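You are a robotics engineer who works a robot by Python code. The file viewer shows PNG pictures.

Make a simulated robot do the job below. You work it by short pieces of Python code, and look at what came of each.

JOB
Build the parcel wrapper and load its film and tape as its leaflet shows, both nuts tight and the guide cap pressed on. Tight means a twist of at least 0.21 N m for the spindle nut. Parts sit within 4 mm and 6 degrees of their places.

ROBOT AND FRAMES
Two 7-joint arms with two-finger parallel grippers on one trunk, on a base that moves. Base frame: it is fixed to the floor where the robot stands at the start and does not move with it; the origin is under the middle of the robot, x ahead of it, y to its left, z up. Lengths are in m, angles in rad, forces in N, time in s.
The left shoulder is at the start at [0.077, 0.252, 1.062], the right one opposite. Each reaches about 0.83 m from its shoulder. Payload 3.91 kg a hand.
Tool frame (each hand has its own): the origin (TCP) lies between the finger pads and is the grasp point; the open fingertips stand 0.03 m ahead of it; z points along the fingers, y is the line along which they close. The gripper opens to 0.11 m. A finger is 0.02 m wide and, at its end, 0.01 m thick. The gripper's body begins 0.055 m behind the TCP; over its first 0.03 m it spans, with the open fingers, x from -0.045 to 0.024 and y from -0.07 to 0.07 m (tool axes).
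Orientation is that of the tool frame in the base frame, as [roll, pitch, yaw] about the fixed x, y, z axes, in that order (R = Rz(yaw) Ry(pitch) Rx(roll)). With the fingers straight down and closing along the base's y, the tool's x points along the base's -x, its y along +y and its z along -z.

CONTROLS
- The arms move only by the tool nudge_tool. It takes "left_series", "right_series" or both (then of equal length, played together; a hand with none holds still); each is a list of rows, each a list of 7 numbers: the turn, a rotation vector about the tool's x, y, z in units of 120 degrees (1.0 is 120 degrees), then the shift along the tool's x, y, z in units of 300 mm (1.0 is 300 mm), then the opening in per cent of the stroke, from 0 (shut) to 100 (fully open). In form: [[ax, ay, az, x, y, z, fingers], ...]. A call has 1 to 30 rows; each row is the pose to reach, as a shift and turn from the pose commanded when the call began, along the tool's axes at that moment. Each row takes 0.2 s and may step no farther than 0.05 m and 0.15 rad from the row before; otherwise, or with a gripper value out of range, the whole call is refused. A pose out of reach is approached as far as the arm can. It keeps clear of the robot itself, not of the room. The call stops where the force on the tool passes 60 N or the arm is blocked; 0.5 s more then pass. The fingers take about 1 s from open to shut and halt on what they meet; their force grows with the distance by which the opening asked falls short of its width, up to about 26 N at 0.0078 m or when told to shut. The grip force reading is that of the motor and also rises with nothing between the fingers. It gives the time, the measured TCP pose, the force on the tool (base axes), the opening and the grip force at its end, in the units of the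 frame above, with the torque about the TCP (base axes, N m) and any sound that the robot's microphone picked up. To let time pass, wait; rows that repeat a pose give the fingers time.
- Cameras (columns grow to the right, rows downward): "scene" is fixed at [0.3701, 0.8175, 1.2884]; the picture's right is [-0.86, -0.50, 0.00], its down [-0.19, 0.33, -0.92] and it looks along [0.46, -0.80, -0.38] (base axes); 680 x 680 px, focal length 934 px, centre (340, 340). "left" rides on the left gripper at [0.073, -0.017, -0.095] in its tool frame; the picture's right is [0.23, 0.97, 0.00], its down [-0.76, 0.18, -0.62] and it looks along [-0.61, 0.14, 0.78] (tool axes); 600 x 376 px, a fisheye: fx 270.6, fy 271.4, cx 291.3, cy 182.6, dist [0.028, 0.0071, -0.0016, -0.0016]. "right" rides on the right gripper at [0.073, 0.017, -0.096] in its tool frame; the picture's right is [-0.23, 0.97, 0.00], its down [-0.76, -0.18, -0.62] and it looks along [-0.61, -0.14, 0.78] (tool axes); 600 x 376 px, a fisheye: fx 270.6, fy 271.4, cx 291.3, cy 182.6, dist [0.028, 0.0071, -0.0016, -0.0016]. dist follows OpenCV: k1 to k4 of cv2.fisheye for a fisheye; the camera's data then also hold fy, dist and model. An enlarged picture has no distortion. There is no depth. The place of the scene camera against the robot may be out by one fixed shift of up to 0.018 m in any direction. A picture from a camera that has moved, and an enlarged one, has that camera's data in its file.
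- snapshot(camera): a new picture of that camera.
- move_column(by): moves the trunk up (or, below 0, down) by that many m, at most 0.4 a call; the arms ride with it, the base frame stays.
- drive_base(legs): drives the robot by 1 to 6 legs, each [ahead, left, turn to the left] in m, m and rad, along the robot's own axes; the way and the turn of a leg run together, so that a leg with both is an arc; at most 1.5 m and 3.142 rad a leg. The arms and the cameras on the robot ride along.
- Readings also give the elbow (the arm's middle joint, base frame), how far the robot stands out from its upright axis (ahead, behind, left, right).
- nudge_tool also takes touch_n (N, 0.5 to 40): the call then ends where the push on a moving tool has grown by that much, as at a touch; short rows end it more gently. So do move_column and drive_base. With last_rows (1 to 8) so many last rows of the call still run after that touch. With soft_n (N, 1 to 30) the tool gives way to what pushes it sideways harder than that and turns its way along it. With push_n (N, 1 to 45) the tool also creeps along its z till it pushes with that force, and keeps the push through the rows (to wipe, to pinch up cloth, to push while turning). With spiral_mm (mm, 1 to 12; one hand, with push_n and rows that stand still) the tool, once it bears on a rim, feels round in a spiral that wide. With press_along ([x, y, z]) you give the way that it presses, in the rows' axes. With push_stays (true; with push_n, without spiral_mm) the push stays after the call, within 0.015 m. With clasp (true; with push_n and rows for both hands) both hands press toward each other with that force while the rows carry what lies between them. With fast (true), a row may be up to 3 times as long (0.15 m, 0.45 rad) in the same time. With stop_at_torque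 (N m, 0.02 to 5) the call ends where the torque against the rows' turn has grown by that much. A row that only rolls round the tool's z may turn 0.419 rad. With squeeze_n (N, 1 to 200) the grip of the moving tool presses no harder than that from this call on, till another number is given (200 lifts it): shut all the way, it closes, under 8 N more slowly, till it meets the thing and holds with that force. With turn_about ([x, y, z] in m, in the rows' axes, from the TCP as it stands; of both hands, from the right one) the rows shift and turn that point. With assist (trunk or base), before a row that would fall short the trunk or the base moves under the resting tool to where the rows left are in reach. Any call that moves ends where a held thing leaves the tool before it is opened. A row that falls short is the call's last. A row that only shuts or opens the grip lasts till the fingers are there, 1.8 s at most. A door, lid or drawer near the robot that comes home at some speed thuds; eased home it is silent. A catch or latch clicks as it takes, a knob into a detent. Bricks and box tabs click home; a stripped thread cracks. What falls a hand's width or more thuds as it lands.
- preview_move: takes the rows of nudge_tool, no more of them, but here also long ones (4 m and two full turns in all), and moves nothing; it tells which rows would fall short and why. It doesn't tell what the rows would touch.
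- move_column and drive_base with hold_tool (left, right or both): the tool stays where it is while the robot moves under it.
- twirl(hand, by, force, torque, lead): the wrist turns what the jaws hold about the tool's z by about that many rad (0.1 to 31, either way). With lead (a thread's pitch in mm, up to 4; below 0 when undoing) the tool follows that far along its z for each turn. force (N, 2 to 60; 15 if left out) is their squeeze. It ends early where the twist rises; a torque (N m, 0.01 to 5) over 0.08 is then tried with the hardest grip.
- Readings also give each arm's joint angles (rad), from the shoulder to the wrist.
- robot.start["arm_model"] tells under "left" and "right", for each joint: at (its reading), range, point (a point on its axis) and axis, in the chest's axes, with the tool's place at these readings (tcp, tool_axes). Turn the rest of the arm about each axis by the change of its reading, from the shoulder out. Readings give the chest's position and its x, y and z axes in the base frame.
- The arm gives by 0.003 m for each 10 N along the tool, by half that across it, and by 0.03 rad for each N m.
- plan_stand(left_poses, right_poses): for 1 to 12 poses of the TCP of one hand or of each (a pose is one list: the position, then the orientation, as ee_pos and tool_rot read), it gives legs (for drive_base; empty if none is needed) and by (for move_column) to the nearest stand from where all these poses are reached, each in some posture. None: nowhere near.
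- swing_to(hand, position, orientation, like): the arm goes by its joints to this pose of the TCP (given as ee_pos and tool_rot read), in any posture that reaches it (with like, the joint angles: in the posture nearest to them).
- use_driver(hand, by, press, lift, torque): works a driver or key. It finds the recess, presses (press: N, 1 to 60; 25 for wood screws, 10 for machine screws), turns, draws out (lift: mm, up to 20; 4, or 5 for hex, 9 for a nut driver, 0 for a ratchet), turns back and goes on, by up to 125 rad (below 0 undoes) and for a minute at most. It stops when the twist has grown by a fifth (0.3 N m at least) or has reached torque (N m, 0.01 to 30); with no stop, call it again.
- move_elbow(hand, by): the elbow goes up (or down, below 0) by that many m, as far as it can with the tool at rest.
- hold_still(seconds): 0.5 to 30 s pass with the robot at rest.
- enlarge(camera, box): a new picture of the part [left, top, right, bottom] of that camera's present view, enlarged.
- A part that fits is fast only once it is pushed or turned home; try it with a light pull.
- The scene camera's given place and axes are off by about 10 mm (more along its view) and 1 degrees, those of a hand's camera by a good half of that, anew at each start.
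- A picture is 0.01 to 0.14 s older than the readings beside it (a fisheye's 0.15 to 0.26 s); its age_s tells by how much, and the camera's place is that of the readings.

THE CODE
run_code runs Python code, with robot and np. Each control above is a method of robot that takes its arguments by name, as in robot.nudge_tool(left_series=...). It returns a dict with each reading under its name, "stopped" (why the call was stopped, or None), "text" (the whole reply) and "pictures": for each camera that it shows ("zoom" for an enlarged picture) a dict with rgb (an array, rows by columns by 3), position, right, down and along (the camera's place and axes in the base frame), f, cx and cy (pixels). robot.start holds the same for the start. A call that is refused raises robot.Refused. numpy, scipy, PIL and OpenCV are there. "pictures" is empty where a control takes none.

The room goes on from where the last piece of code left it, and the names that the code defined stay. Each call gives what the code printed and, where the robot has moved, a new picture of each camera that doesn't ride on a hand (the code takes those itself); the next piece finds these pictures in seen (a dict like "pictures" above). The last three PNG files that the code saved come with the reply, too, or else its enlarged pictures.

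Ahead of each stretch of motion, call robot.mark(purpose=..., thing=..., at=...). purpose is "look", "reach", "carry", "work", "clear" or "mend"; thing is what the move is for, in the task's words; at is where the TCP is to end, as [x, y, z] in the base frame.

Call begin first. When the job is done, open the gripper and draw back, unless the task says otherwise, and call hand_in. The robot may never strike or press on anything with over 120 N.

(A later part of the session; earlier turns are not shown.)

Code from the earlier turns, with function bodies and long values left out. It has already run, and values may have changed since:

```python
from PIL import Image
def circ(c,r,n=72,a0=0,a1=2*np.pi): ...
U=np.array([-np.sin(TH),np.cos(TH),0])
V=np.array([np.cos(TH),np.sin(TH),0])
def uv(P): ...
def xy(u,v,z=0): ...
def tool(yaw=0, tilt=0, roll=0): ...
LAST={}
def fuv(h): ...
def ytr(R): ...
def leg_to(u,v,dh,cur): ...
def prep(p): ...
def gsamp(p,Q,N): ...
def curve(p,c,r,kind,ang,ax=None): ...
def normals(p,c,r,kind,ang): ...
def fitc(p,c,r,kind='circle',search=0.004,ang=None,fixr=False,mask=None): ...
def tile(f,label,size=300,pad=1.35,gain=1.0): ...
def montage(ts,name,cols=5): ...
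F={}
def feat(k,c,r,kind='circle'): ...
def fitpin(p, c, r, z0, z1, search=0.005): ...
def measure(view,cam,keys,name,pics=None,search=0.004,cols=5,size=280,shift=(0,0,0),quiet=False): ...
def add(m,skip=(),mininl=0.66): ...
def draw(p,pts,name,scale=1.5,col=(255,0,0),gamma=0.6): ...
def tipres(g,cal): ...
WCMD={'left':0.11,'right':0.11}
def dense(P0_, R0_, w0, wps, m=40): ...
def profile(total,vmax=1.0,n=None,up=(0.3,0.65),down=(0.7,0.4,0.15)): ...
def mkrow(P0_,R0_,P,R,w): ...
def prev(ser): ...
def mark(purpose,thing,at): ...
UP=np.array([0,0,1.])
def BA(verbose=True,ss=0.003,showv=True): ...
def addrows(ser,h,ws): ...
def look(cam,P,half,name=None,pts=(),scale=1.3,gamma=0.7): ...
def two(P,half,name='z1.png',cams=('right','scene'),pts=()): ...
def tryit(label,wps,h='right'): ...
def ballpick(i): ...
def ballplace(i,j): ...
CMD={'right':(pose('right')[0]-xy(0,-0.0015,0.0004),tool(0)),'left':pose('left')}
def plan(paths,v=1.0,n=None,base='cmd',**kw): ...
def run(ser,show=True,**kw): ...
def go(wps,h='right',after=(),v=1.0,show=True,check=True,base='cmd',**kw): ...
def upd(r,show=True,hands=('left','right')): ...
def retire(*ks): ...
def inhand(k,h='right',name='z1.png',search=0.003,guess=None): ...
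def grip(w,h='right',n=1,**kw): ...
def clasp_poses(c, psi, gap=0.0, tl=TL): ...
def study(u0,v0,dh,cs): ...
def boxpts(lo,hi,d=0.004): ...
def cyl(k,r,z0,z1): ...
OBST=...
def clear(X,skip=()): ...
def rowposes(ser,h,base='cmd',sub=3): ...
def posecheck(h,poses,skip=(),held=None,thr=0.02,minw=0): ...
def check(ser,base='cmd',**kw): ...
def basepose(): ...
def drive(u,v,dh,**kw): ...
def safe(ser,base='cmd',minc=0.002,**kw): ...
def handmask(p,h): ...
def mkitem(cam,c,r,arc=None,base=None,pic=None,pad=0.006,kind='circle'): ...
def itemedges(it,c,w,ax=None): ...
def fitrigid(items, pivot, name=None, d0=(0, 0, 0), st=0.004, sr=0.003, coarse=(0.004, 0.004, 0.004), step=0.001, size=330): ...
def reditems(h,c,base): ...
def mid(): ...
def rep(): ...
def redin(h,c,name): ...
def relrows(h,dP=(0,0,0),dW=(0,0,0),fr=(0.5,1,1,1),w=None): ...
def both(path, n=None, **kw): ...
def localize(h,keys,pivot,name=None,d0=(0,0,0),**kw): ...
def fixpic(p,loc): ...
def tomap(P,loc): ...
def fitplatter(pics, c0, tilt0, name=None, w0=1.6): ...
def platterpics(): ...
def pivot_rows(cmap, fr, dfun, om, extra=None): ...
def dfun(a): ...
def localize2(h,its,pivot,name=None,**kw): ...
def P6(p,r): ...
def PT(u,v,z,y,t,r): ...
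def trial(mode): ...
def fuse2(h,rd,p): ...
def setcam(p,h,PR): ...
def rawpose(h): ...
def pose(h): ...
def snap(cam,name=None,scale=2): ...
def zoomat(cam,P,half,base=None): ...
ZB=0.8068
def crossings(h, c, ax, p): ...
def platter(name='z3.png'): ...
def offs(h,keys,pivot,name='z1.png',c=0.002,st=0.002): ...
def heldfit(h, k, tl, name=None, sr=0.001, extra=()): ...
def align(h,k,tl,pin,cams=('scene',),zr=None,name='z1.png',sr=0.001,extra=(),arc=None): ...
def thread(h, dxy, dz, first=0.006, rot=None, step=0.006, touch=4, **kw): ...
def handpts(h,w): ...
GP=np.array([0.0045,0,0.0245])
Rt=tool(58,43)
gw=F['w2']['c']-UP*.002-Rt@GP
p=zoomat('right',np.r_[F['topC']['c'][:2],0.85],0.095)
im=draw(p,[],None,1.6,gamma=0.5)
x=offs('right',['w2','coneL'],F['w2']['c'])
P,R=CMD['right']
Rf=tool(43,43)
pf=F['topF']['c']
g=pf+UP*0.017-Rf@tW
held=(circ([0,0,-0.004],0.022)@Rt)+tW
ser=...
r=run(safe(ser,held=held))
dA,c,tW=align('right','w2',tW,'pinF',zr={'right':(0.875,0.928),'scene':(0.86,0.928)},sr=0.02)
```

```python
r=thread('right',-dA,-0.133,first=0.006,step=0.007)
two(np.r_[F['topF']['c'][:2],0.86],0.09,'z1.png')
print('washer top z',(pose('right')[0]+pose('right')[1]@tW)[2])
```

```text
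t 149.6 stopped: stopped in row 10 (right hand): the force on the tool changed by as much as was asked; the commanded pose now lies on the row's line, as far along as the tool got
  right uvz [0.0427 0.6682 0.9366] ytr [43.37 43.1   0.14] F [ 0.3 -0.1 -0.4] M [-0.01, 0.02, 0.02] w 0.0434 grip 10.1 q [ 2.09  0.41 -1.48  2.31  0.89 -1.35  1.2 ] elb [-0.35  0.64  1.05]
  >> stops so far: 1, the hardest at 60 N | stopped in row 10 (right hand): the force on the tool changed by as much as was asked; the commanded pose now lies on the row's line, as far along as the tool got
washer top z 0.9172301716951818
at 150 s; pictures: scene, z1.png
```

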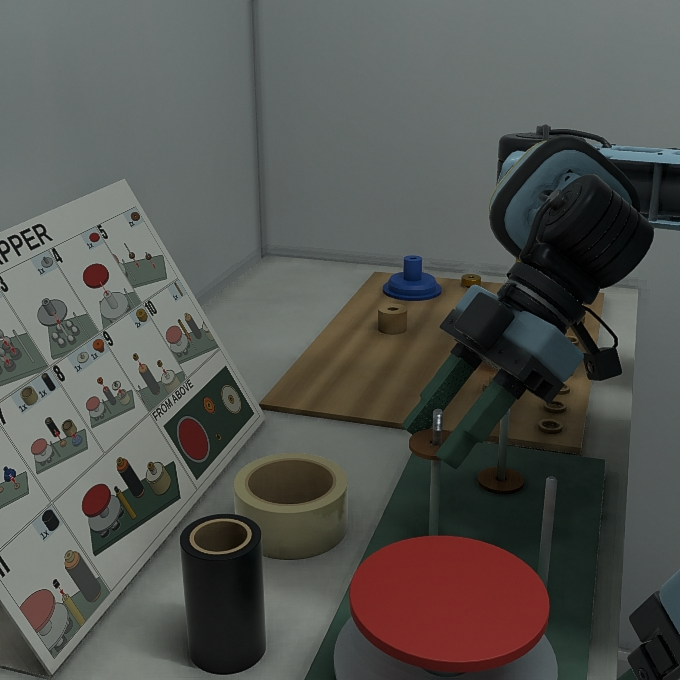

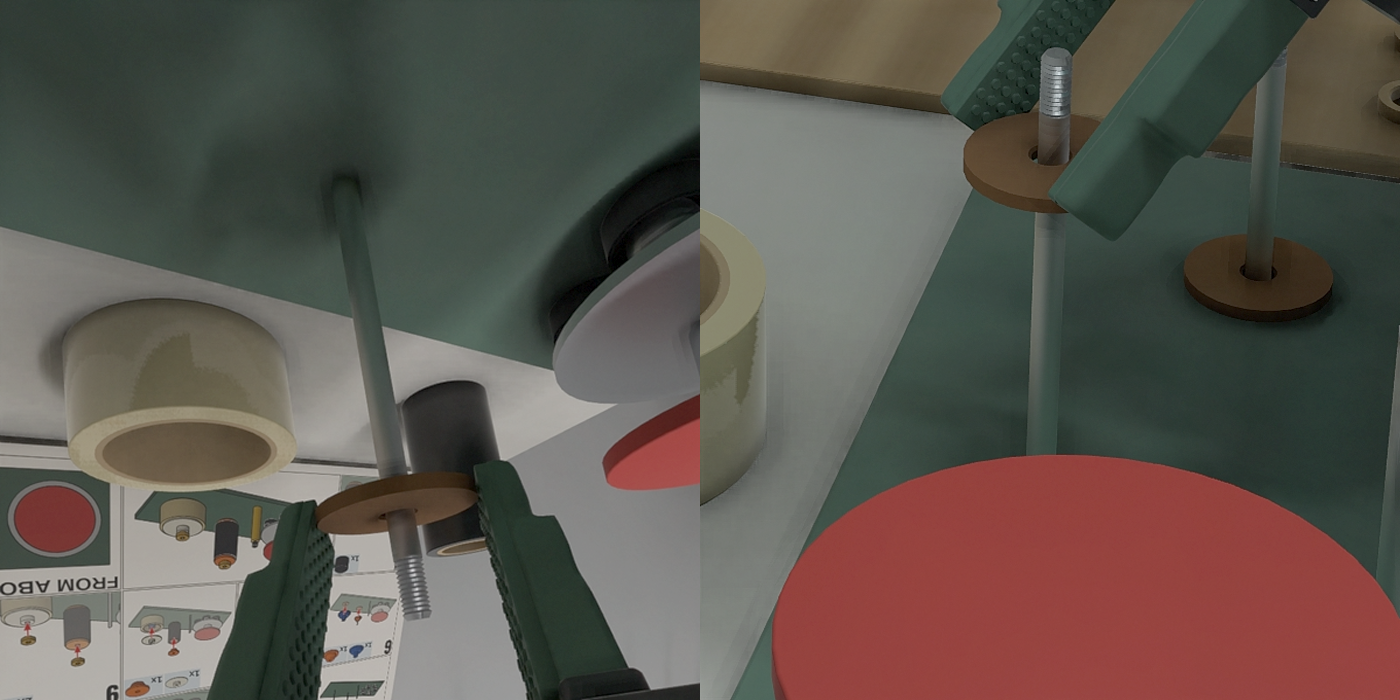

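```python
import inspect
P,R=pose('right'); print(uv(P), ytr(R), WCMD)
two(xy(0.0502,0.677,0.92),0.05,'w2.png')
print({k:np.round(uv(F[k]['c']),4).tolist() for k in F})
print(OBST)
```

```text
[0.0427 0.6682 0.9366] [43.3726 43.1042  0.1359] {'left': 0.08000000000000002, 'right': 0.04000000000000001}
{'b1': [-0.211, 0.6022, 0.8199], 'b2': [-0.261, 0.6019, 0.8199], 'b3': [-0.3109, 0.6017, 0.8199], 'b4': [-0.3608, 0.6013, 0.8199], 'b5': [-0.4107, 0.601, 0.8199], 'b6': [-0.4607, 0.6007, 0.8199], 'w1': [-0.2165, 0.6771, 0.821], 'w2': [-0.2864, 0.6766, 0.821], 'coneL': [-0.3613, 0.6762, 0.841], 'coneU': [-0.4412, 0.6758, 0.841], 'greyD': [0.2117, 0.637, 0.8435], 'greyH': [0.2117, 0.637, 0.8886], 'red': [0.2117, 0.637, 0.8966], 'whiteH': [-0.5413, 0.7051, 0.8239], 'whiteD': [-0.5413, 0.7051, 0.8109], 'blueH': [-0.602, 0.8446, 0.8589], 'yel': [-0.6312, 0.6846, 0.9067], 'nutA': [-0.5258, 0.6003, 0.8215], 'nutB': [-0.6482, 0.7626, 0.8215], 'film': [0.1992, 0.8025, 0.8996], 'tape': [0.0355, 0.81, 0.849], 'cup0': [0.2648, 0.637, 0.813], 'cup1': [0.2387, 0.682, 0.813], 'cup2': [0.1867, 0.682, 0.813], 'cup3': [0.1608, 0.637, 0.813], 'cup4': [0.1869, 0.5919, 0.813], 'cup5': [0.2388, 0.592, 0.813], 'pinT': [-0.0745, 0.637, 0.903], 'pinF': [0.0502, 0.677, 0.9449], 'pinG': [0.0949, 0.5821, 0.9244], 'pinC': [0.2105, 0.637, 0.8631], 'topT': [-0.0745, 0.6369, 0.903], 'topF': [0.0502, 0.677, 0.9449], 'topC': [0.2105, 0.637, 0.8631], 'pad': [0.052, 0.0215, 0.0299], 'rim4': [0.1859, 0.5931, 0.8235], 'rim5': [0.2379, 0.5932, 0.8235], 'rim0': [0.2639, 0.6383, 0.8235], 'held': [0.2633, 0.6365, 0.8575], 'greyH_39': [-0.2673, 0.8316, 0.857], 'greyD_40': [-0.2673, 0.8316, 0.8121], 'topG': [0.0949, 0.5821, 0.9235], 'tapeI': [0.0355, 0.81, 0.849]}
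{'pinT': (array([0.6379, 0.0664]), 0.004, 0.812, 0.9025), 'pinF': (array([0.6497, 0.1969]), 0.004, 0.812, 0.9447), 'pinG': (array([0.5473, 0.2197]), 0.004, 0.812, 0.925), 'greyD': (array([0.5752, 0.3468]), 0.075, 0.812, 0.843), 'greyH': (array([0.5752, 0.3468]), 0.02, 0.812, 0.888), 'redped': (array([ 0.9117, -0.2487]), 0.02, 0.806, 0.8356), 'blueD': (array([ 0.9557, -0.403 ]), 0.045, 0.806, 0.828), 'blueH': (array([ 0.9557, -0.403 ]), 0.014, 0.806, 0.858), 'whiteD': (array([ 0.8063, -0.3742]), 0.045, 0.806, 0.811), 'whiteH': (array([ 0.8063, -0.3742]), 0.014, 0.806, 0.824), 'coneU': (array([ 0.7559, -0.2829]), 0.026, 0.835, 0.841), 'coneL': (array([ 0.7388, -0.2048]), 0.026, 0.8068, 0.8235), 'yel': (array([ 0.8059, -0.4664]), 0.011, 0.806, 0.906), 'nutA': (array([ 0.7007, -0.382 ]), 0.015, 0.806, 0.821), 'nutB': (array([ 0.8858, -0.4659]), 0.015, 0.806, 0.821), 'cap': (array([ 0.7245, -0.4896]), 0.008, 0.806, 0.82), 'film': (array([0.7396, 0.3697]), 0.029, 0.8, 0.9), 'tape': (array([0.7827, 0.2116]), 0.051, 0.8, 0.849), 'red': (array([0.5754, 0.3458]), 0.065, 0.8885, 0.8967), 'ped1': (array([ 0.708 , -0.0633]), 0.012, 0.8068, 0.826), 'wT': (array([0.6378, 0.0664]), 0.022, 0.8128, 0.816), 'coneL2': (array([ 0.7388, -0.2048]), 0.0185, 0.8068, 0.841), 'coneU2': (array([ 0.7559, -0.2829]), 0.0185, 0.8068, 0.835), 'ped2': (array([ 0.7229, -0.1317]), 0.012, 0.8068, 0.826)}
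at 150 s; pictures: w2.png
```

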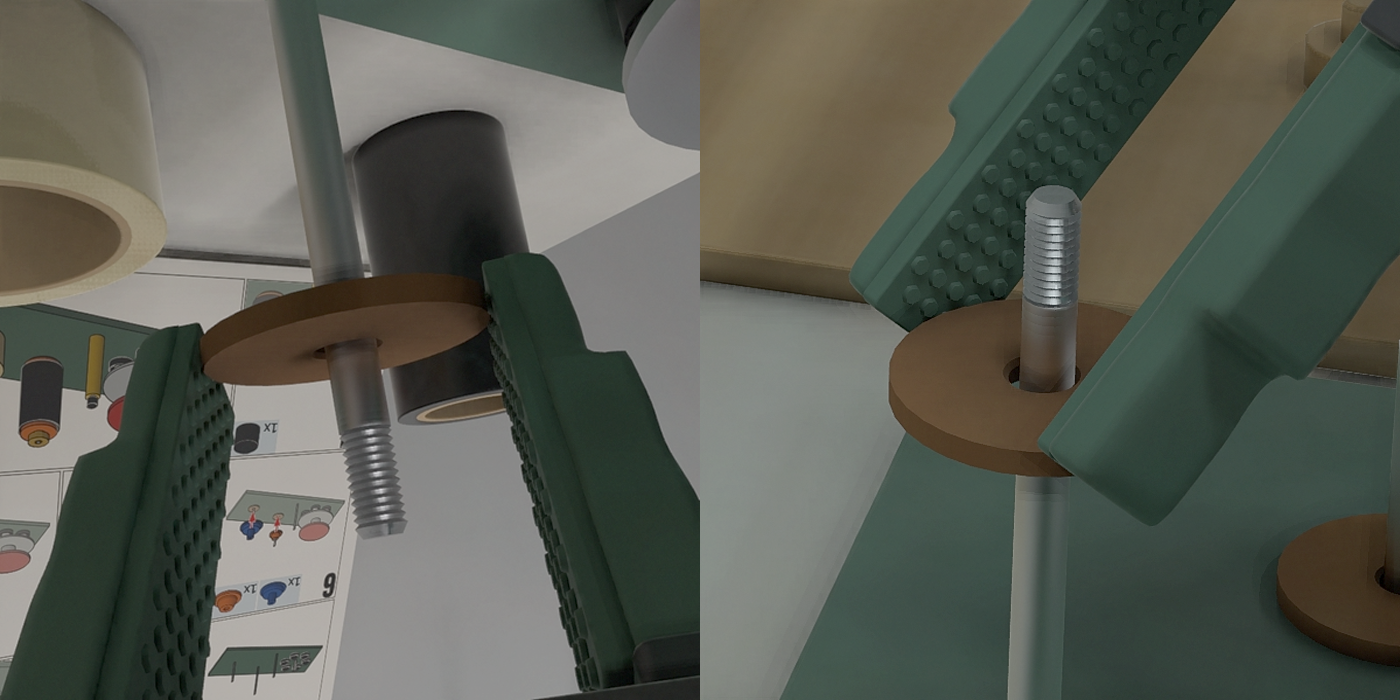

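```python
import dis,io
def brief(fn):
    out=[]
    for i in dis.get_instructions(fn):
        if i.opname in('RESUME','PUSH_NULL','PRECALL','CACHE','POP_TOP','KW_NAMES'): continue
        a=i.argrepr if i.argrepr else ''
        op=i.opname.replace('LOAD_','L').replace('STORE_','S:').replace('FAST','').replace('GLOBAL','').replace('CONST','').replace('BINARY_','')
        out.append((op if op!='L' else '')+(a.replace('NULL + ','').replace(' + NULL','')))
    return ' '.join(out)
for fn in [thread,relrows,run,go,grip,align,heldfit,offs]:
    print(fn.__name__,':',brief(fn)[:2500]);print()
```

```text
thread : CMD h SUBSCR UNPACK_SEQUENCE S:_S:P, R max 3 int np LATTRceil|self abs dz CALL step OP/ CALL CALL CALL S:n -0.0005 first UNARY_NEGATIVE 0.5 OP* first UNARY_NEGATIVE BUILD_LIST list np LATTRlinspace|self first UNARY_NEGATIVE L_Ldz, n CALL 1 None SLICE CALL OP+ S:zs BUILD_LIST S:rows enumerate zs CALL GET_ITER FOR_ITERto L4 UNPACK_SEQUENCE S:_S:i, z min 1 i 1 OP+ 2 OP/ CALL S:_La, rows LATTRappend|self mkrow L_LP, R P np LATTRarray|self dxy CALL a OP* OP+ UP z OP* OP+ rot POP_JUMP_IF_NOT_NONEto L2 R JUMP_FORWARDto L3 Rot LATTRfrom_rotvec|self np LATTRarray|self rot CALL a OP* CALL LATTRas_matrix|self CALL R OP@ WCMD h SUBSCR CALL CALL JUMP_BACKWARDto L1 END_FOR run h '_series' OP+ rows BUILD_MAP BUILD_TUPLE 'touch_n' touch BUILD_MAP kw DICT_MERGE CALL_FUNCTION_EX RETURN_VALUE

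relrows : pose h CALL UNPACK_SEQUENCE S:_S:P, R w POP_JUMP_IF_NOT_NONEto L1 WCMD h SUBSCR JUMP_FORWARDto L2 w S:w fr GET_ITER L_AND_CLEARa L_AND_CLEARx SWAP BUILD_LIST SWAP GET_ITER FOR_ITERto L6 S:a np LATTRr_ R LATTRT np LATTRarray|self dW CALL OP@ a OP* np LATTRradians|self 120 CALL OP/ R LATTRT np LATTRarray|self dP CALL OP@ a OP* 0.3 OP/ w 0.0011 OP/ BUILD_TUPLE SUBSCR GET_ITER L_AND_CLEARx SWAP BUILD_LIST SWAP GET_ITER FOR_ITERto L5 S:x float x CALL LIST_APPEND JUMP_BACKWARDto L4 END_FOR SWAP S:x LIST_APPEND JUMP_BACKWARDto L3 END_FOR SWAP S:x S:a RETURN_VALUE SWAP SWAP S:x RERAISE SWAP SWAP S:x S:a RERAISE

run : MAKE_CELLkw robot LATTRnudge_tool () BUILD_MAP ser DICT_MERGE LDEREFkw DICT_MERGE CALL_FUNCTION_EX S:r upd L_Lr, show ser GET_ITER L_AND_CLEARk SWAP BUILD_LIST SWAP GET_ITER FOR_ITERto L2 S:_Lk, k None -7 SLICE LIST_APPEND JUMP_BACKWARDto L1 END_FOR SWAP S:k CALL ser LATTRitems|self CALL GET_ITER EXTENDED_ARG FOR_ITERto L8 UNPACK_SEQUENCE S:_S:k, s k None -7 SLICE S:_Lh, s -1 SUBSCR 6 SUBSCR 0.0011 OP* WCMD h S:SUBSCR CMD h SUBSCR UNPACK_SEQUENCE S:_S:P, R np LATTRarray|self s -1 SUBSCR CALL S:row L_LP, R row 3 6 SLICE OP@ 0.3 OP* OP+ R Rot LATTRfrom_rotvec|self row None 3 SLICE np LATTRradians|self 120 CALL OP* CALL LATTRas_matrix|self CALL OP@ BUILD_TUPLE CMD h S:SUBSCR pose h CALL UNPACK_SEQUENCE S:_S:Pm, Rm Pm CMD h SUBSCR 0 SUBSCR OP- S:e r 'stopped' SUBSCR TO_BOOL POP_JUMP_IF_TRUEto L4 any kw BUILD_TUPLE <code object <genexpr> at 0x7fdcfedf3030, file "code41", line 21> MAKE_FUNCTION SET_FUNCTION_ATTRIBUTEclosure ('push_n', 'soft_n', 'turn_about') GET_ITER CALL CALL TO_BOOL POP_JUMP_IF_TRUEto L4 np LATTRlinalg LATTRnorm|self e CALL 0.006 COMPARE_OPbool(>) POP_JUMP_IF_FALSEto L6 r 'stopped' SUBSCR TO_BOOL POP_JUMP_IF_TRUEto L5 show TO_BOOL POP_JUMP_IF_FALSEto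 L5 print '   cmd reset; was off' uv e CALL 1000 OP* LATTRround|self 1 CALL CALL L_LPm, Rm BUILD_TUPLE CMD h S:SUBSCR EXTENDED_ARG JUMP_BACKWARDto L3 show TO_BOOL POP_JUMP_IF_TRUEto L7 EXTENDED_ARG JUMP_BACKWARDto L3 print '   err mm' uv e CALL 1000 OP* LATTRround|self 1 CALL CALL EXTENDED_ARG JUMP_BACKWARDto L3 END_FOR r RETURN_VALUE SWAP SWAP S:k RERAISE

go : addrows plan L_Lh, wps BUILD_MAP L_Lv, base ('v', 'base') CALL_KW h list after CALL CALL S:ser check TO_BOOL POP_JUMP_IF_FALSEto L1 robot LATTRpreview_move () BUILD_MAP ser DICT_MERGE CALL_FUNCTION_EX S:r 'every row is in reach' r 'text' SUBSCR CONTAINS_OP POP_JUMP_IF_FALSEto L1 RuntimeError r 'text' SUBSCR CALL RAISE_VARARGS run L_Lser, show BUILD_TUPLE BUILD_MAP kw DICT_MERGE CALL_FUNCTION_EX RETURN_VALUE

grip : run h '_series' OP+ 0 0 0 0 0 0 float w 0.0011 OP/ CALL BUILD_LIST BUILD_LIST n OP* BUILD_MAP BUILD_TUPLE BUILD_MAP kw DICT_MERGE CALL_FUNCTION_EX RETURN_VALUE

align : heldfit L_Lh, k tl 'tmp.png' L_Lsr, extra CALL UNPACK_SEQUENCE S:_S:c, t S:rot np LATTRarray|self Image LATTRopen|self 'tmp.png' CALL CALL None 300 BUILD_SLICE None 300 BUILD_SLICE BUILD_TUPLE SUBSCR BUILD_LIST S:ts F pin SUBSCR 'c' SUBSCR S:pc np LATTReye|self 2 CALL 0.0008 OP/ BUILD_LIST S:_LA, c pc OP- None 2 SLICE 0.0008 OP/ BUILD_LIST S:B print 'by pose' uv L_Lc, pc OP- CALL None 2 SLICE 1000 OP* LATTRround|self 2 CALL CALL h BUILD_TUPLE tuple cams CALL OP+ GET_ITER EXTENDED_ARG FOR_ITERto L10 S:cam snap cam CALL S:base zr COPY TO_BOOL POP_JUMP_IF_TRUEto L2 BUILD_MAP LATTRget|self cam 0.816 pc 2 SUBSCR 0.017 OP- BUILD_TUPLE CALL UNPACK_SEQUENCE S:z0 S:z1 zoomat cam np LATTRr_ pc None 2 SLICE z0 z1 OP+ 2 OP/ BUILD_TUPLE SUBSCR z1 z0 OP- 2 OP/ 0.9 OP* 0.008 OP+ base CALL S:p p POP_JUMP_IF_NOT_NONEto L3 None JUMP_FORWARDto L4 fitpin p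 pc F pin SUBSCR 'r' SUBSCR z0 z1 0.003 CALL S:o o POP_JUMP_IF_NONEto L5 o 'inl' SUBSCR 0.5 COMPARE_OPbool(<) POP_JUMP_IF_FALSEto L7 print cam 'pin not seen' o COPY TO_BOOL POP_JUMP_IF_FALSEto L6 o 'inl' SUBSCR CALL JUMP_BACKWARDto L1 ts LATTRappend|self tile o cam ' pin' OP+ 300 CALL CALL cam h COMPARE_OPbool(==) POP_JUMP_IF_FALSEto L8 c S:cc JUMP_FORWARDto L9 c fitrigid mkitem cam c F k SUBSCR 'r' SUBSCR arc base ('base',) CALL_KW BUILD_LIST c 'tmp.png' np LATTRarray|self BUILD_LIST (0.003, 0.003, 0.001) LIST_EXTEND CALL sr (0.003, 0.003, 0) 0.0007 300 ('st', 'sr', 'coarse', 'step', 'size') CALL_KW None 3 SLICE OP+ S:cc ts LATTRappend|self np LATTRarray|self Image LATTRopen|self 'tmp.png' CALL CALL None 300 BUILD_SLICE None 300 BUILD_SLICE BUILD_TUPLE SUBSCR CALL cc pc OP- None 2 SLICE o 'n' SUBSCR OP@ o 'lat' SUBSCR OP- S:lat print cam 'n' uv o 'n' SUBSCR CALL LATTRround|self 2 CALL 'pin lat %.2f' o 'lat' SUBSCR 1000 OP* OP% 'part-pin %.2f' lat 1000 OP* OP% 'inl %.2f' o 'inl' SUBSCR OP% CALL A LATTRappend|self o 'n' SUBSCR None SUBSCR 0.00025 OP/ CALL B LATTRappend|self lat 0.00025 OP/ BUILD_LIST CALL EXTENDED_ARG JUMP_BACKWARDto L1 END_FOR np LATTRlinalg LATTRlstsq|self np LATTRconcatenate|self A CALL np LATTRconcatenate|self B CALL None ('rcond',) CALL_KW 0 SUBSCR S:d print 'part - pin (u,v) mm' uv d CALL 1000 OP* LATTRround|self 2 CALL 'rim z %.4f' c 2 SUBSCR OP% CALL montage L_Lts, name 4 CALL np LATTRr_ d 0 BUILD_TUPLE SUBSCR L_Lc, t BUILD_TUPLE RETURN_VALUE

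heldfit : pose h CALL UNPACK_SEQUENCE S:_S:P, R L_LP, R np LATTRarray|self tl CALL OP@ OP+ S:c snap h CALL S:base mkitem L_Lh, c F k SUBSCR 'r' SUBSCR base ('base',) CALL_KW S:a a BUILD_LIST extra GET_ITER L_AND_CLEARdz L_AND_CLEARr_ L_AND_CLEARarc SWAP BUILD_LIST SWAP GET_ITER FOR_ITERto L2 UNPACK_SEQUENCE S:_S:dz, r_ S:arc mkitem L_Lh, c UP dz OP* OP+ L_Lr_, arc base ('base',) CALL_KW LIST_APPEND JUMP_BACKWARDto L1 END_FOR SWAP S:arc S:r_ S:dz OP+ S:its fitrigid L_Lits, c name np LATTRarray|self BUILD_LIST (0.003, 0.003, 0.001) LIST_EXTEND CALL sr (0.003, 0.003, 0.001) 0.0007 300 ('st', 'sr', 'coarse', 'step', 'size') CALL_KW S:x L_Lc, x None 3 SLICE OP+ S:_Lc, R LATTRT L_Lc, P OP- OP@ S:t print k 'in tool mm' t 1000 OP* LATTRround|self 2 CALL CALL c t x 3 None SLICE BUILD_TUPLE RETURN_VALUE SWAP SWAP S:arc S:r_ S:dz RERAISE

offs : snap h CALL S:_Lbase, keys GET_ITER L_AND_CLEARk SWAP BUILD_LIST SWAP GET_ITER FOR_ITERto L2 S:k mkitem h F k SUBSCR 'c' SUBSCR F k SUBSCR 'r' SUBSCR base ('base',) CALL_KW LIST_APPEND JUMP_BACKWARDto L1 END_FOR S:its S:k fitrigid L_Lits, pivot L_Lname, st 0.0015 L_Lc, c c BUILD_TUPLE 0.0007 260 ('st', 'sr', 'coarse', 'step', 'size') CALL_KW None 3 SLICE RETURN_VALUE SWAP SWAP S:k RERAISE
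at 150 s; pictures: none, as the robot has not moved
```

```python
P,R=pose('right')
mark('carry','washer',P+np.array([0,0,-0.089]))
r=thread('right',-0.0011*V,-0.089,first=0.006,step=0.007,touch=6)
P,R=pose('right'); print(uv(P),ytr(R), uv(P+R@tW))
two(xy(0.0502,0.677,0.83),0.05,'w2.png')
```

```text
t 153.8 stopped: None
  right uvz [0.042  0.6673 0.8479] ytr [43.44 43.28  0.06] F [ 2.1 -0.1  1.7] M [0.04, 0.03, -0.02] w 0.0434 grip 10.4 q [ 1.91  0.42 -1.64  2.28  0.61 -1.27  1.22] elb [-0.35  0.64  0.99]
  >> stops so far: 1, the hardest at 60 N
   err mm [-0.7  0.3  0.2]
[0.042  0.6673 0.8479] [43.4383 43.283   0.0634] [0.051  0.6771 0.8285]
at 154 s; pictures: scene, w2.png
```

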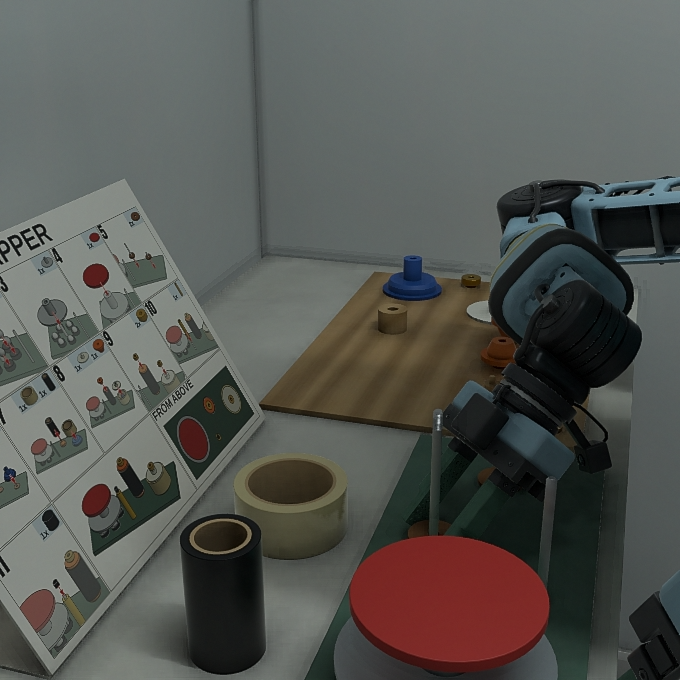

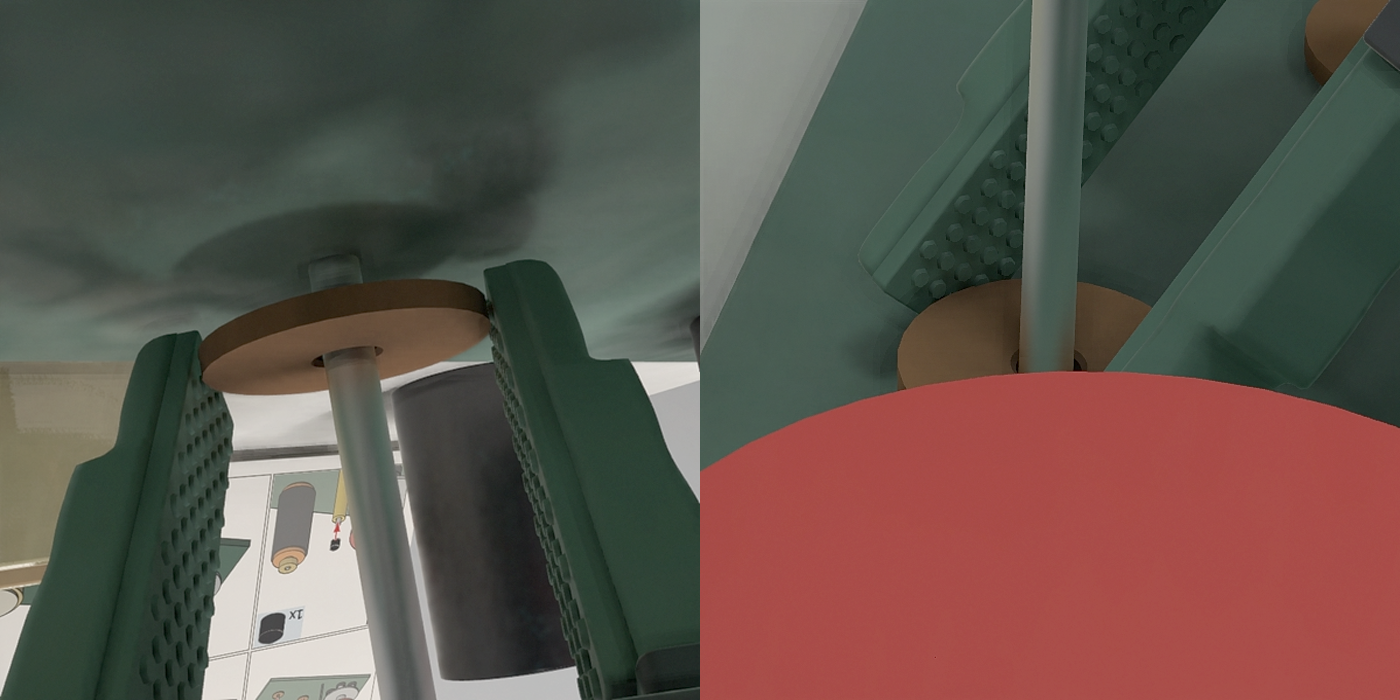

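```python
OBST['wF']=(xy(0.0502,0.677,0)[:2],0.022,0.8128,0.8168)
P,R=pose('right')
Rc=tool(60,43,0); tc=F['coneL']['c']-UP*0.021
Pg=tc-Rc@np.array(GP)
print(uv(Pg)); 
posecheck('right',[(Pg,Rc,0.064),(Pg,Rc,0.052),(Pg+UP*0.03,Rc,0.064)],skip=('coneL','coneL2'),thr=0.015)
hz=np.array([R[0,2],R[1,2],0]); hz/=np.linalg.norm(hz)
wps=[(P+UP*0.09,None,None,0.03),(P+UP*0.125-hz*0.03,None,0.064,0.04),(Pg+UP*0.09+U*0.05,Rc,None,0.05),(Pg+UP*0.028,Rc,0.064,0)]
WC0=WCMD['right']; WCMD['right']=0.056
ser=addrows(plan({'right':wps},v=1.0),'right',[None,None])
print(len(ser['right_series']))
safe(ser,skip=('wF',),thr=0.015)
WCMD['right']=WC0
```

```text
[-0.3729  0.6695  0.841 ]
right near: [('floor', 'finger', 5, '0/2'), ('coneU', 'finger', 11, '0/2'), ('coneU', 'body', 14, '0/2')]
17
right near: [('floor', 'finger', 6, '0/51'), ('pinF', 'body', 10, '0/51'), ('coneL2', 'finger', 12, '42/51'), ('pinT', 'body', 15, '0/51')]
Traceback (most recent call last):
  File "code97", line 12, in <module>
    safe(ser,skip=('wF',),thr=0.015)
    ~~~~^^^^^^^^^^^^^^^^^^^^^^^^^^^^
  File "code58", line 8, in safe
    if 'every row is in reach' not in r['text']: raise RuntimeError(r['text'])
                                                 ^^^^^^^^^^^^^^^^^^^^^^^^^^^^^
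RuntimeError: right hand would fall short: row 6, 7, 8, 9 (row 6: joint 4 at its end (1 is at the shoulder); short by 0.012 m and 0.017 rad; another posture of the arm reaches the last pose; with assist the robot looks for a place from which the rows are in reach)
at 154 s; pictures: scene
```

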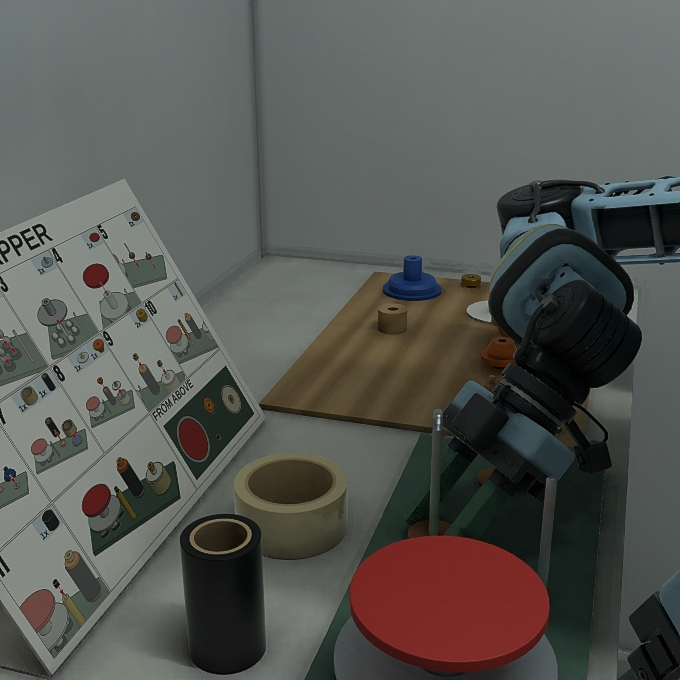

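```python
P,R=pose('right')
wps=[(P+UP*0.09,None,None,0.03),(P+UP*0.125-U*0.02,None,0.064,0.04),(xy(-0.16,0.71,0.965),tool(52,43,0),None,0.1),(Pg+UP*0.08+U*0.04+V*0.01,Rc,None,0.04),(Pg+UP*0.028,Rc,0.064,0)]
WCMD['right']=0.056
ser=addrows(plan({'right':wps},v=1.0),'right',[None,None])
print(len(ser['right_series']))
try:
    safe(ser,skip=('wF',),thr=0.015)
finally:
    WCMD['right']=0.04
mark('clear','washer',P)
grip(0.056)
mark('reach','lower orange cone',Pg)
ser=addrows(plan({'right':wps},v=1.0),'right',[None,None])
safe(ser,skip=('wF',),thr=0.015)
run(ser)
d=offs('right',['coneL','coneU'],F['coneL']['c'],'z1.png'); print(uv(d)*1000)
two(F['coneL']['c']-UP*0.01,0.05,'z2.png')
p=zoomat('scene',xy(0.0,0.66,0.85),0.12); Image.fromarray(p['rgb']).save('z3.png')
```

```text
17
right near: [('floor', 'finger', 6, '0/51'), ('pinF', 'finger', 9, '12/51'), ('pinF', 'body', 10, '0/51'), ('coneL2', 'finger', 13, '43/51'), ('pinT', 'body', 15, '0/51')]
t 154.8 stopped: None
  right uvz [0.0417 0.6672 0.8474] ytr [43.44 43.26  0.1 ] F [0.4 1.1 1. ] M [0.01, 0.01, 0.01] w 0.0561 grip 0.0 q [ 1.91  0.42 -1.64  2.28  0.61 -1.27  1.22] elb [-0.35  0.63  0.99]
  >> stops so far: 1, the hardest at 60 N
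   err mm [-1.   0.1 -0.2]
right near: [('floor', 'finger', 6, '0/51'), ('pinF', 'finger', 9, '12/51'), ('pinF', 'body', 10, '0/51'), ('coneL2', 'finger', 13, '43/51'), ('pinT', 'body', 15, '0/51')]
t 158.3 stopped: None
  right uvz [-0.3746  0.6674  0.8705] ytr [59.66 42.93 -0.15] F [ 0.9 -0.7  1.1] M [-0.01, 0.01, 0.0] w 0.0643 grip 0.1 q [ 1.83  1.71 -1.46  2.1   2.1  -0.84 -0.93] elb [-0.58  0.31  1.07]
  >> stops so far: 1, the hardest at 60 N
   err mm [-1.8 -2.1  1.5]
shift uvz mm [1.02 0.2  0.85] turn mrad [ 0.2 -0.7  0.7] sd [0.1 0.1 0.  1.1 1.2 1.9] inl ['158/160', '158/160']
[1.022  0.1991 0.846 ]
at 158 s; pictures: scene, z1.png, z2.png, z3.png
```

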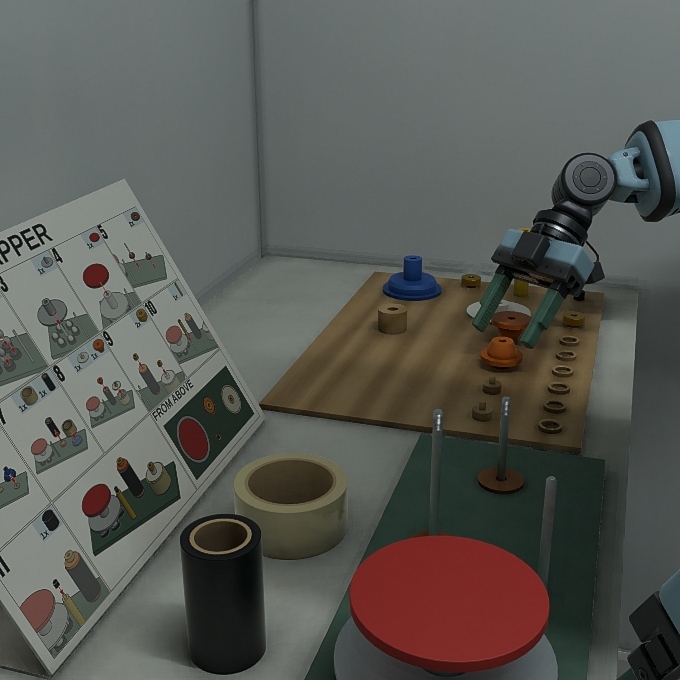

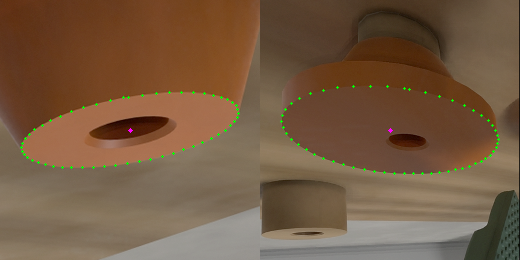

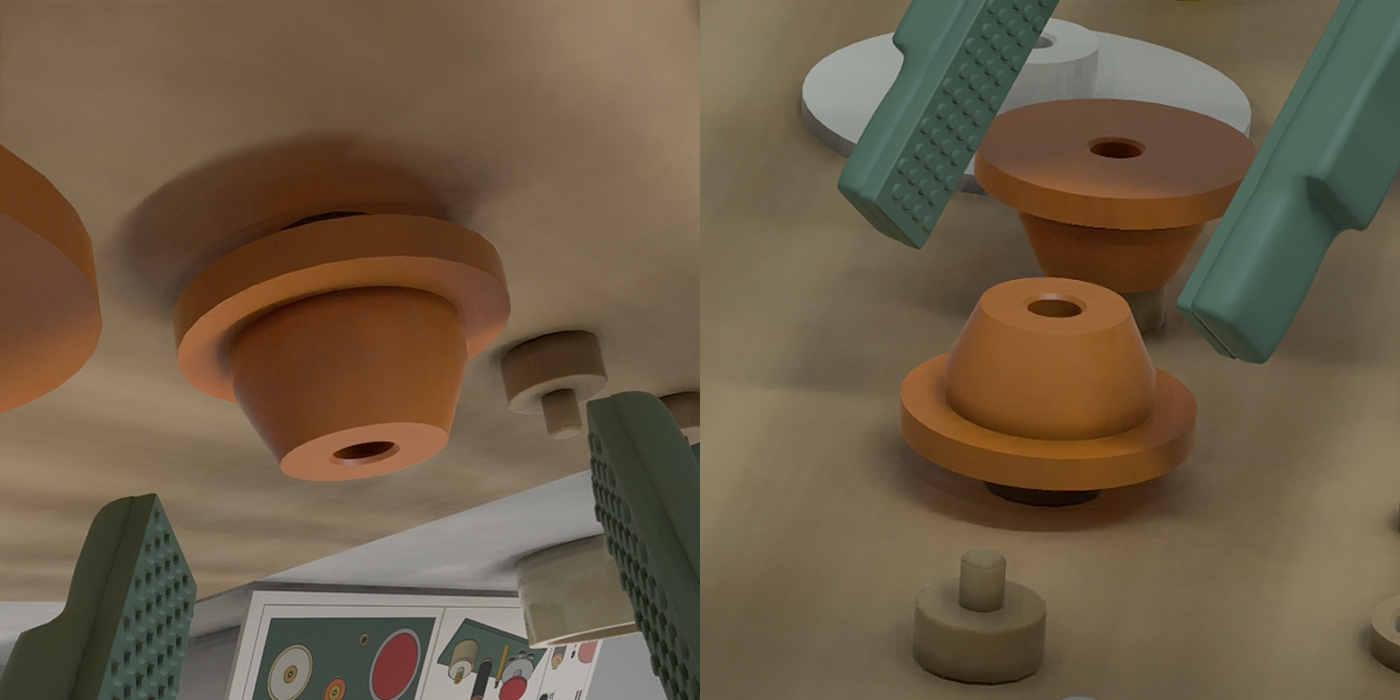

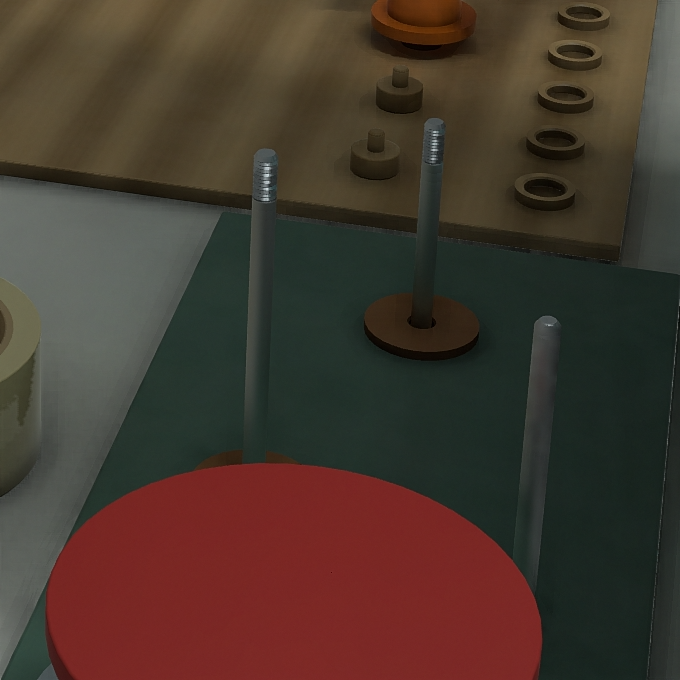

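```python
go([(Pg+d,Rc,0.064,0)],v=0.5,base='meas',touch_n=4)
assert LAST['stopped'] is None if 'stopped' in LAST else True
grip(0.0485)
grip(0.0485)
P,R=pose('right')
tl0=R.T@(F['coneL']['c']+d-P); print(tl0*1000)
c,tC,rot=heldfit('right','coneL',tl0,'z1.png'); print(uv(c),rot)
two(F['coneL']['c']-UP*0.01,0.05,'z2.png')
```

```text
t 159.9 stopped: None
  right uvz [-0.3713  0.6696  0.8409] ytr [59.68 42.99 -0.21] F [-0.2  0.3  0.9] M [-0.02, 0.01, -0.03] w 0.0643 grip 0.1 q [ 1.78  1.68 -1.51  2.08  2.08 -0.76 -0.97] elb [-0.57  0.32  1.06]
  >> stops so far: 1, the hardest at 60 N
   err mm [-1.2 -2.2  0.6]
t 160.4 stopped: None
  right uvz [-0.3713  0.6696  0.8408] ytr [59.68 42.99 -0.22] F [-0.7  0.7  0.1] M [0.02, -0.01, -0.03] w 0.0515 grip 7.8 q [ 1.78  1.68 -1.51  2.08  2.08 -0.76 -0.97] elb [-0.57  0.32  1.06]
  >> stops so far: 1, the hardest at 60 N
   err mm [-1.2 -2.2  0.5]
t 160.7 stopped: None
  right uvz [-0.3713  0.6696  0.8408] ytr [59.68 42.99 -0.22] F [ 0.1 -0.7 -0.1] M [0.02, -0.01, 0.0] w 0.0515 grip 7.7 q [ 1.78  1.68 -1.51  2.08  2.08 -0.76 -0.97] elb [-0.57  0.32  1.06]
  >> stops so far: 1, the hardest at 60 N
   err mm [-1.2 -2.2  0.5]
[-10.2202  -0.3175   8.0665]
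shift uvz mm [-3.81 -2.46  0.92] turn mrad [-0.2  0.1  0. ] sd [0.5 1.4 0.1 1.1 1.2 1. ] inl ['133/160']
coneL in tool mm [-7.53 -0.1   4.31]
[-0.364   0.6739  0.8428] [ 0.0001 -0.0002  0.    ]
at 161 s; pictures: scene, z1.png, z2.png
```

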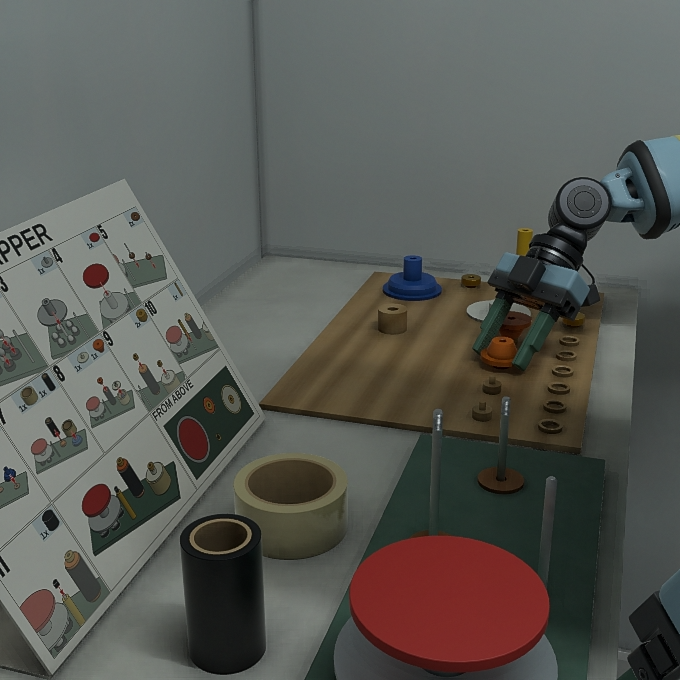

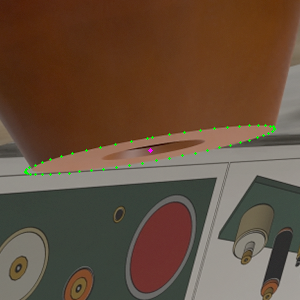

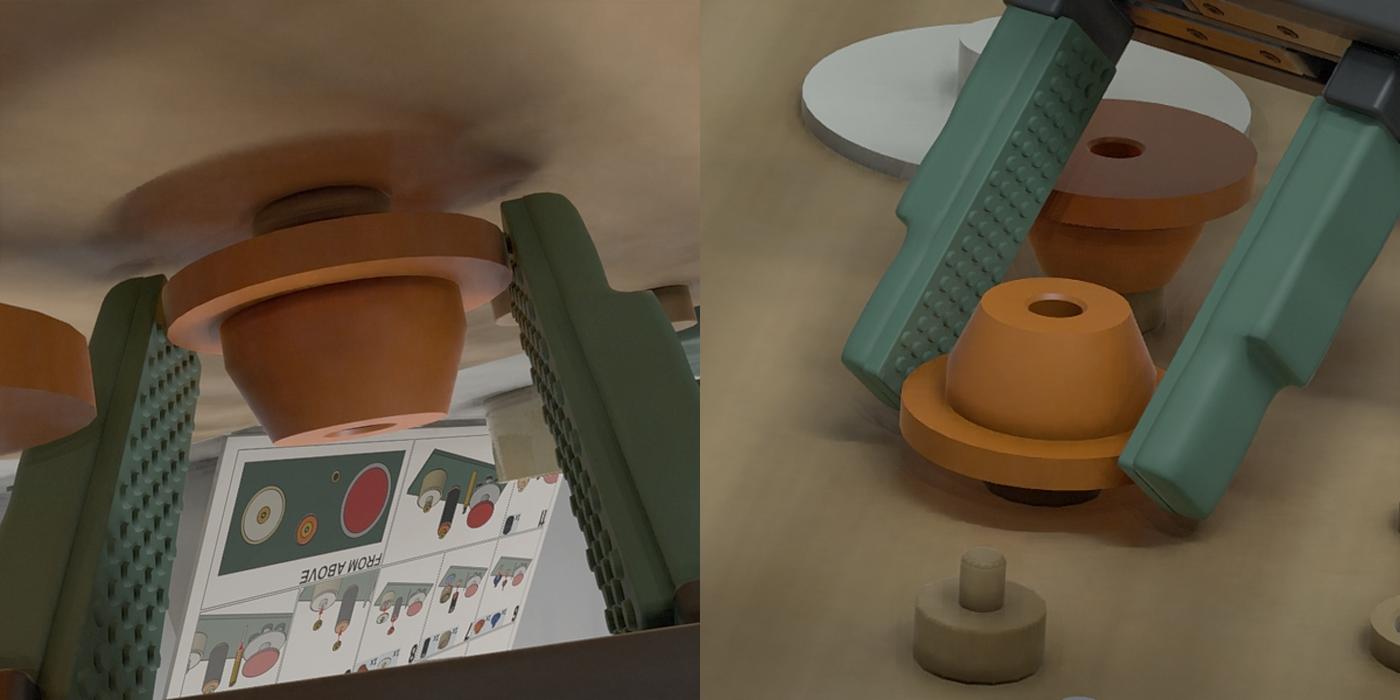

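```python
print(F['coneL'])
r0=F['coneL']['r']
for r_ in (0.0129,0.0131,0.0133,0.0135):
    F['coneL']['r']=r_
    heldfit('right','coneL',tl0,'z1.png')
F['coneL']['r']=r0
def scenefit(c,r,name='z2.png',st=(0.003,0.003,0.0005),arc=None,cam='scene'):
    x=fitrigid([mkitem(cam,c,r,arc)],c,name,st=np.array(st),sr=0.001,coarse=(0.003,0.003,0),step=0.0007,size=300)
    return c+x[:3]
for r_ in (0.0129,0.0133): print(uv(scenefit(F['coneL']['c'],r_)))
```

```text
{'c': array([ 0.7388, -0.2048,  0.841 ]), 'r': 0.01293, 'kind': 'circle', 'sd': array([0.0003, 0.0002, 0.0008])}
shift uvz mm [-4.   -2.61  0.94] turn mrad [-0.2  0.1  0. ] sd [0.5 1.4 0.1 1.1 1.2 1. ] inl ['134/160']
coneL in tool mm [-7.37 -0.07  4.12]
shift uvz mm [-3.08 -1.75  0.78] turn mrad [-0.2  0.   0. ] sd [0.5 1.3 0.1 1.  1.1 1. ] inl ['132/160']
coneL in tool mm [-8.16 -0.35  5.08]
shift uvz mm [-1.34 -0.52  0.58] turn mrad [-0.2  0.   0. ] sd [0.6 1.6 0.2 1.  1.1 1. ] inl ['130/160']
coneL in tool mm [-9.58 -0.53  6.67]
shift uvz mm [-0.92 -0.07  0.57] turn mrad [-0.1 -0.   0. ] sd [0.5 1.3 0.1 1.  1.  1. ] inl ['131/160']
coneL in tool mm [-10.    -0.71   7.08]
shift uvz mm [ 0.15 -0.14  0.12] turn mrad [ 0.  -0.1 -0. ] sd [0.5 1.3 0.6 1.  1.  1. ] inl ['156/160']
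[-0.3611  0.676   0.8411]
shift uvz mm [-10.15   0.96  -4.14] turn mrad [-0.5  3.   0. ] sd [3.2 9.2 4.  7.6 1.1 1. ] inl ['145/160']
[-0.3714  0.6771  0.8369]
at 161 s; pictures: z1.png, z2.png
```

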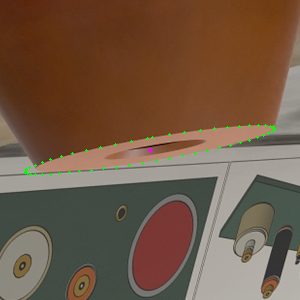

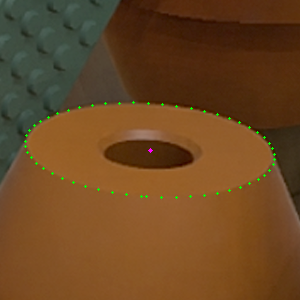

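```python
tC=tl0.copy()
_heldfit=heldfit
def align2(h,k,tl,pin,**kw):
    global heldfit
    def hf(h,k,tl,name=None,sr=0.001,extra=()):
        P,R=pose(h); Image.fromarray(np.zeros((300,300,3),np.uint8)).save('tmp.png'); return P+R@np.array(tl),np.array(tl),np.zeros(3)
    heldfit=hf
    try: return align(h,k,tl,pin,**kw)
    finally: heldfit=_heldfit
P,R=pose('right'); Pc,Rcm=CMD['right']
Rp=tool(43,43,0)
ctop=np.r_[F['topF']['c'][:2],0.9449+0.010+0.024]
Pp=ctop-Rp@tC
print(uv(Pp))
posecheck('right',[(Pp-UP*z,Rp,0.052) for z in (0,0.03,0.06,0.09,0.12,0.134)],skip=('wF',),thr=0.015)
wps=[(Pc+UP*0.012,None,0.047,0.005),(Pc+UP*0.05,None,None,0.025),(xy(-0.17,0.71,0.985),tool(52,43,0),None,0.1),(Pp+UP*0.008-U*0.03,Rp,None,0.02),(Pp,Rp,None,0)]
ser=addrows(plan({'right':wps},v=0.9),'right',[None,None,None])
print(len(ser['right_series']))
safe(ser,skip=('coneL','coneL2'),thr=0.015)
mark('carry','lower orange cone',Pp-UP*0.134)
run(ser)
del OBST['coneL'],OBST['coneL2']
OBST['ped3']=(F['coneL']['c'][:2].copy(),0.012,0.8068,0.826)
dd,c,t=align2('right','coneL',tC,'topF',zr={'right':(0.88,0.927),'scene':(0.89,0.927)})
two(F['topF']['c']+UP*0.012,0.045,'z2.png')
```

```text
[0.0416 0.6673 0.9778]
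right near: [('floor', 'finger', 2, '5/5'), ('pinF', 'body', 11, '4/5'), ('pinT', 'body', 14, '5/5')]
17
right near: [('floor', 'finger', 5, '0/51'), ('coneU', 'body', 13, '0/51'), ('coneU', 'finger', 14, '0/51'), ('pinF', 'finger', 15, '37/51')]
t 164.2 stopped: None
  right uvz [0.0406 0.6675 0.9763] ytr [42.99 42.7   0.12] F [0.3 1.2 1.1] M [0.03, 0.0, 0.03] w 0.0513 grip 15.1 q [ 2.18  0.41 -1.42  2.3   1.02 -1.37  1.19] elb [-0.35  0.64  1.08]
  >> stops so far: 1, the hardest at 60 N
   err mm [-1.   0.2 -1.5]
by pose [-1.02  0.23]
right n [ 0.79 -0.61] pin lat 2.09 part-pin -3.04 inl 0.63
scene pin not seen None
part - pin (u,v) mm [-2.53  1.38] rim z 0.9773
at 164 s; pictures: scene, tmp.png, z1.png, z2.png
```

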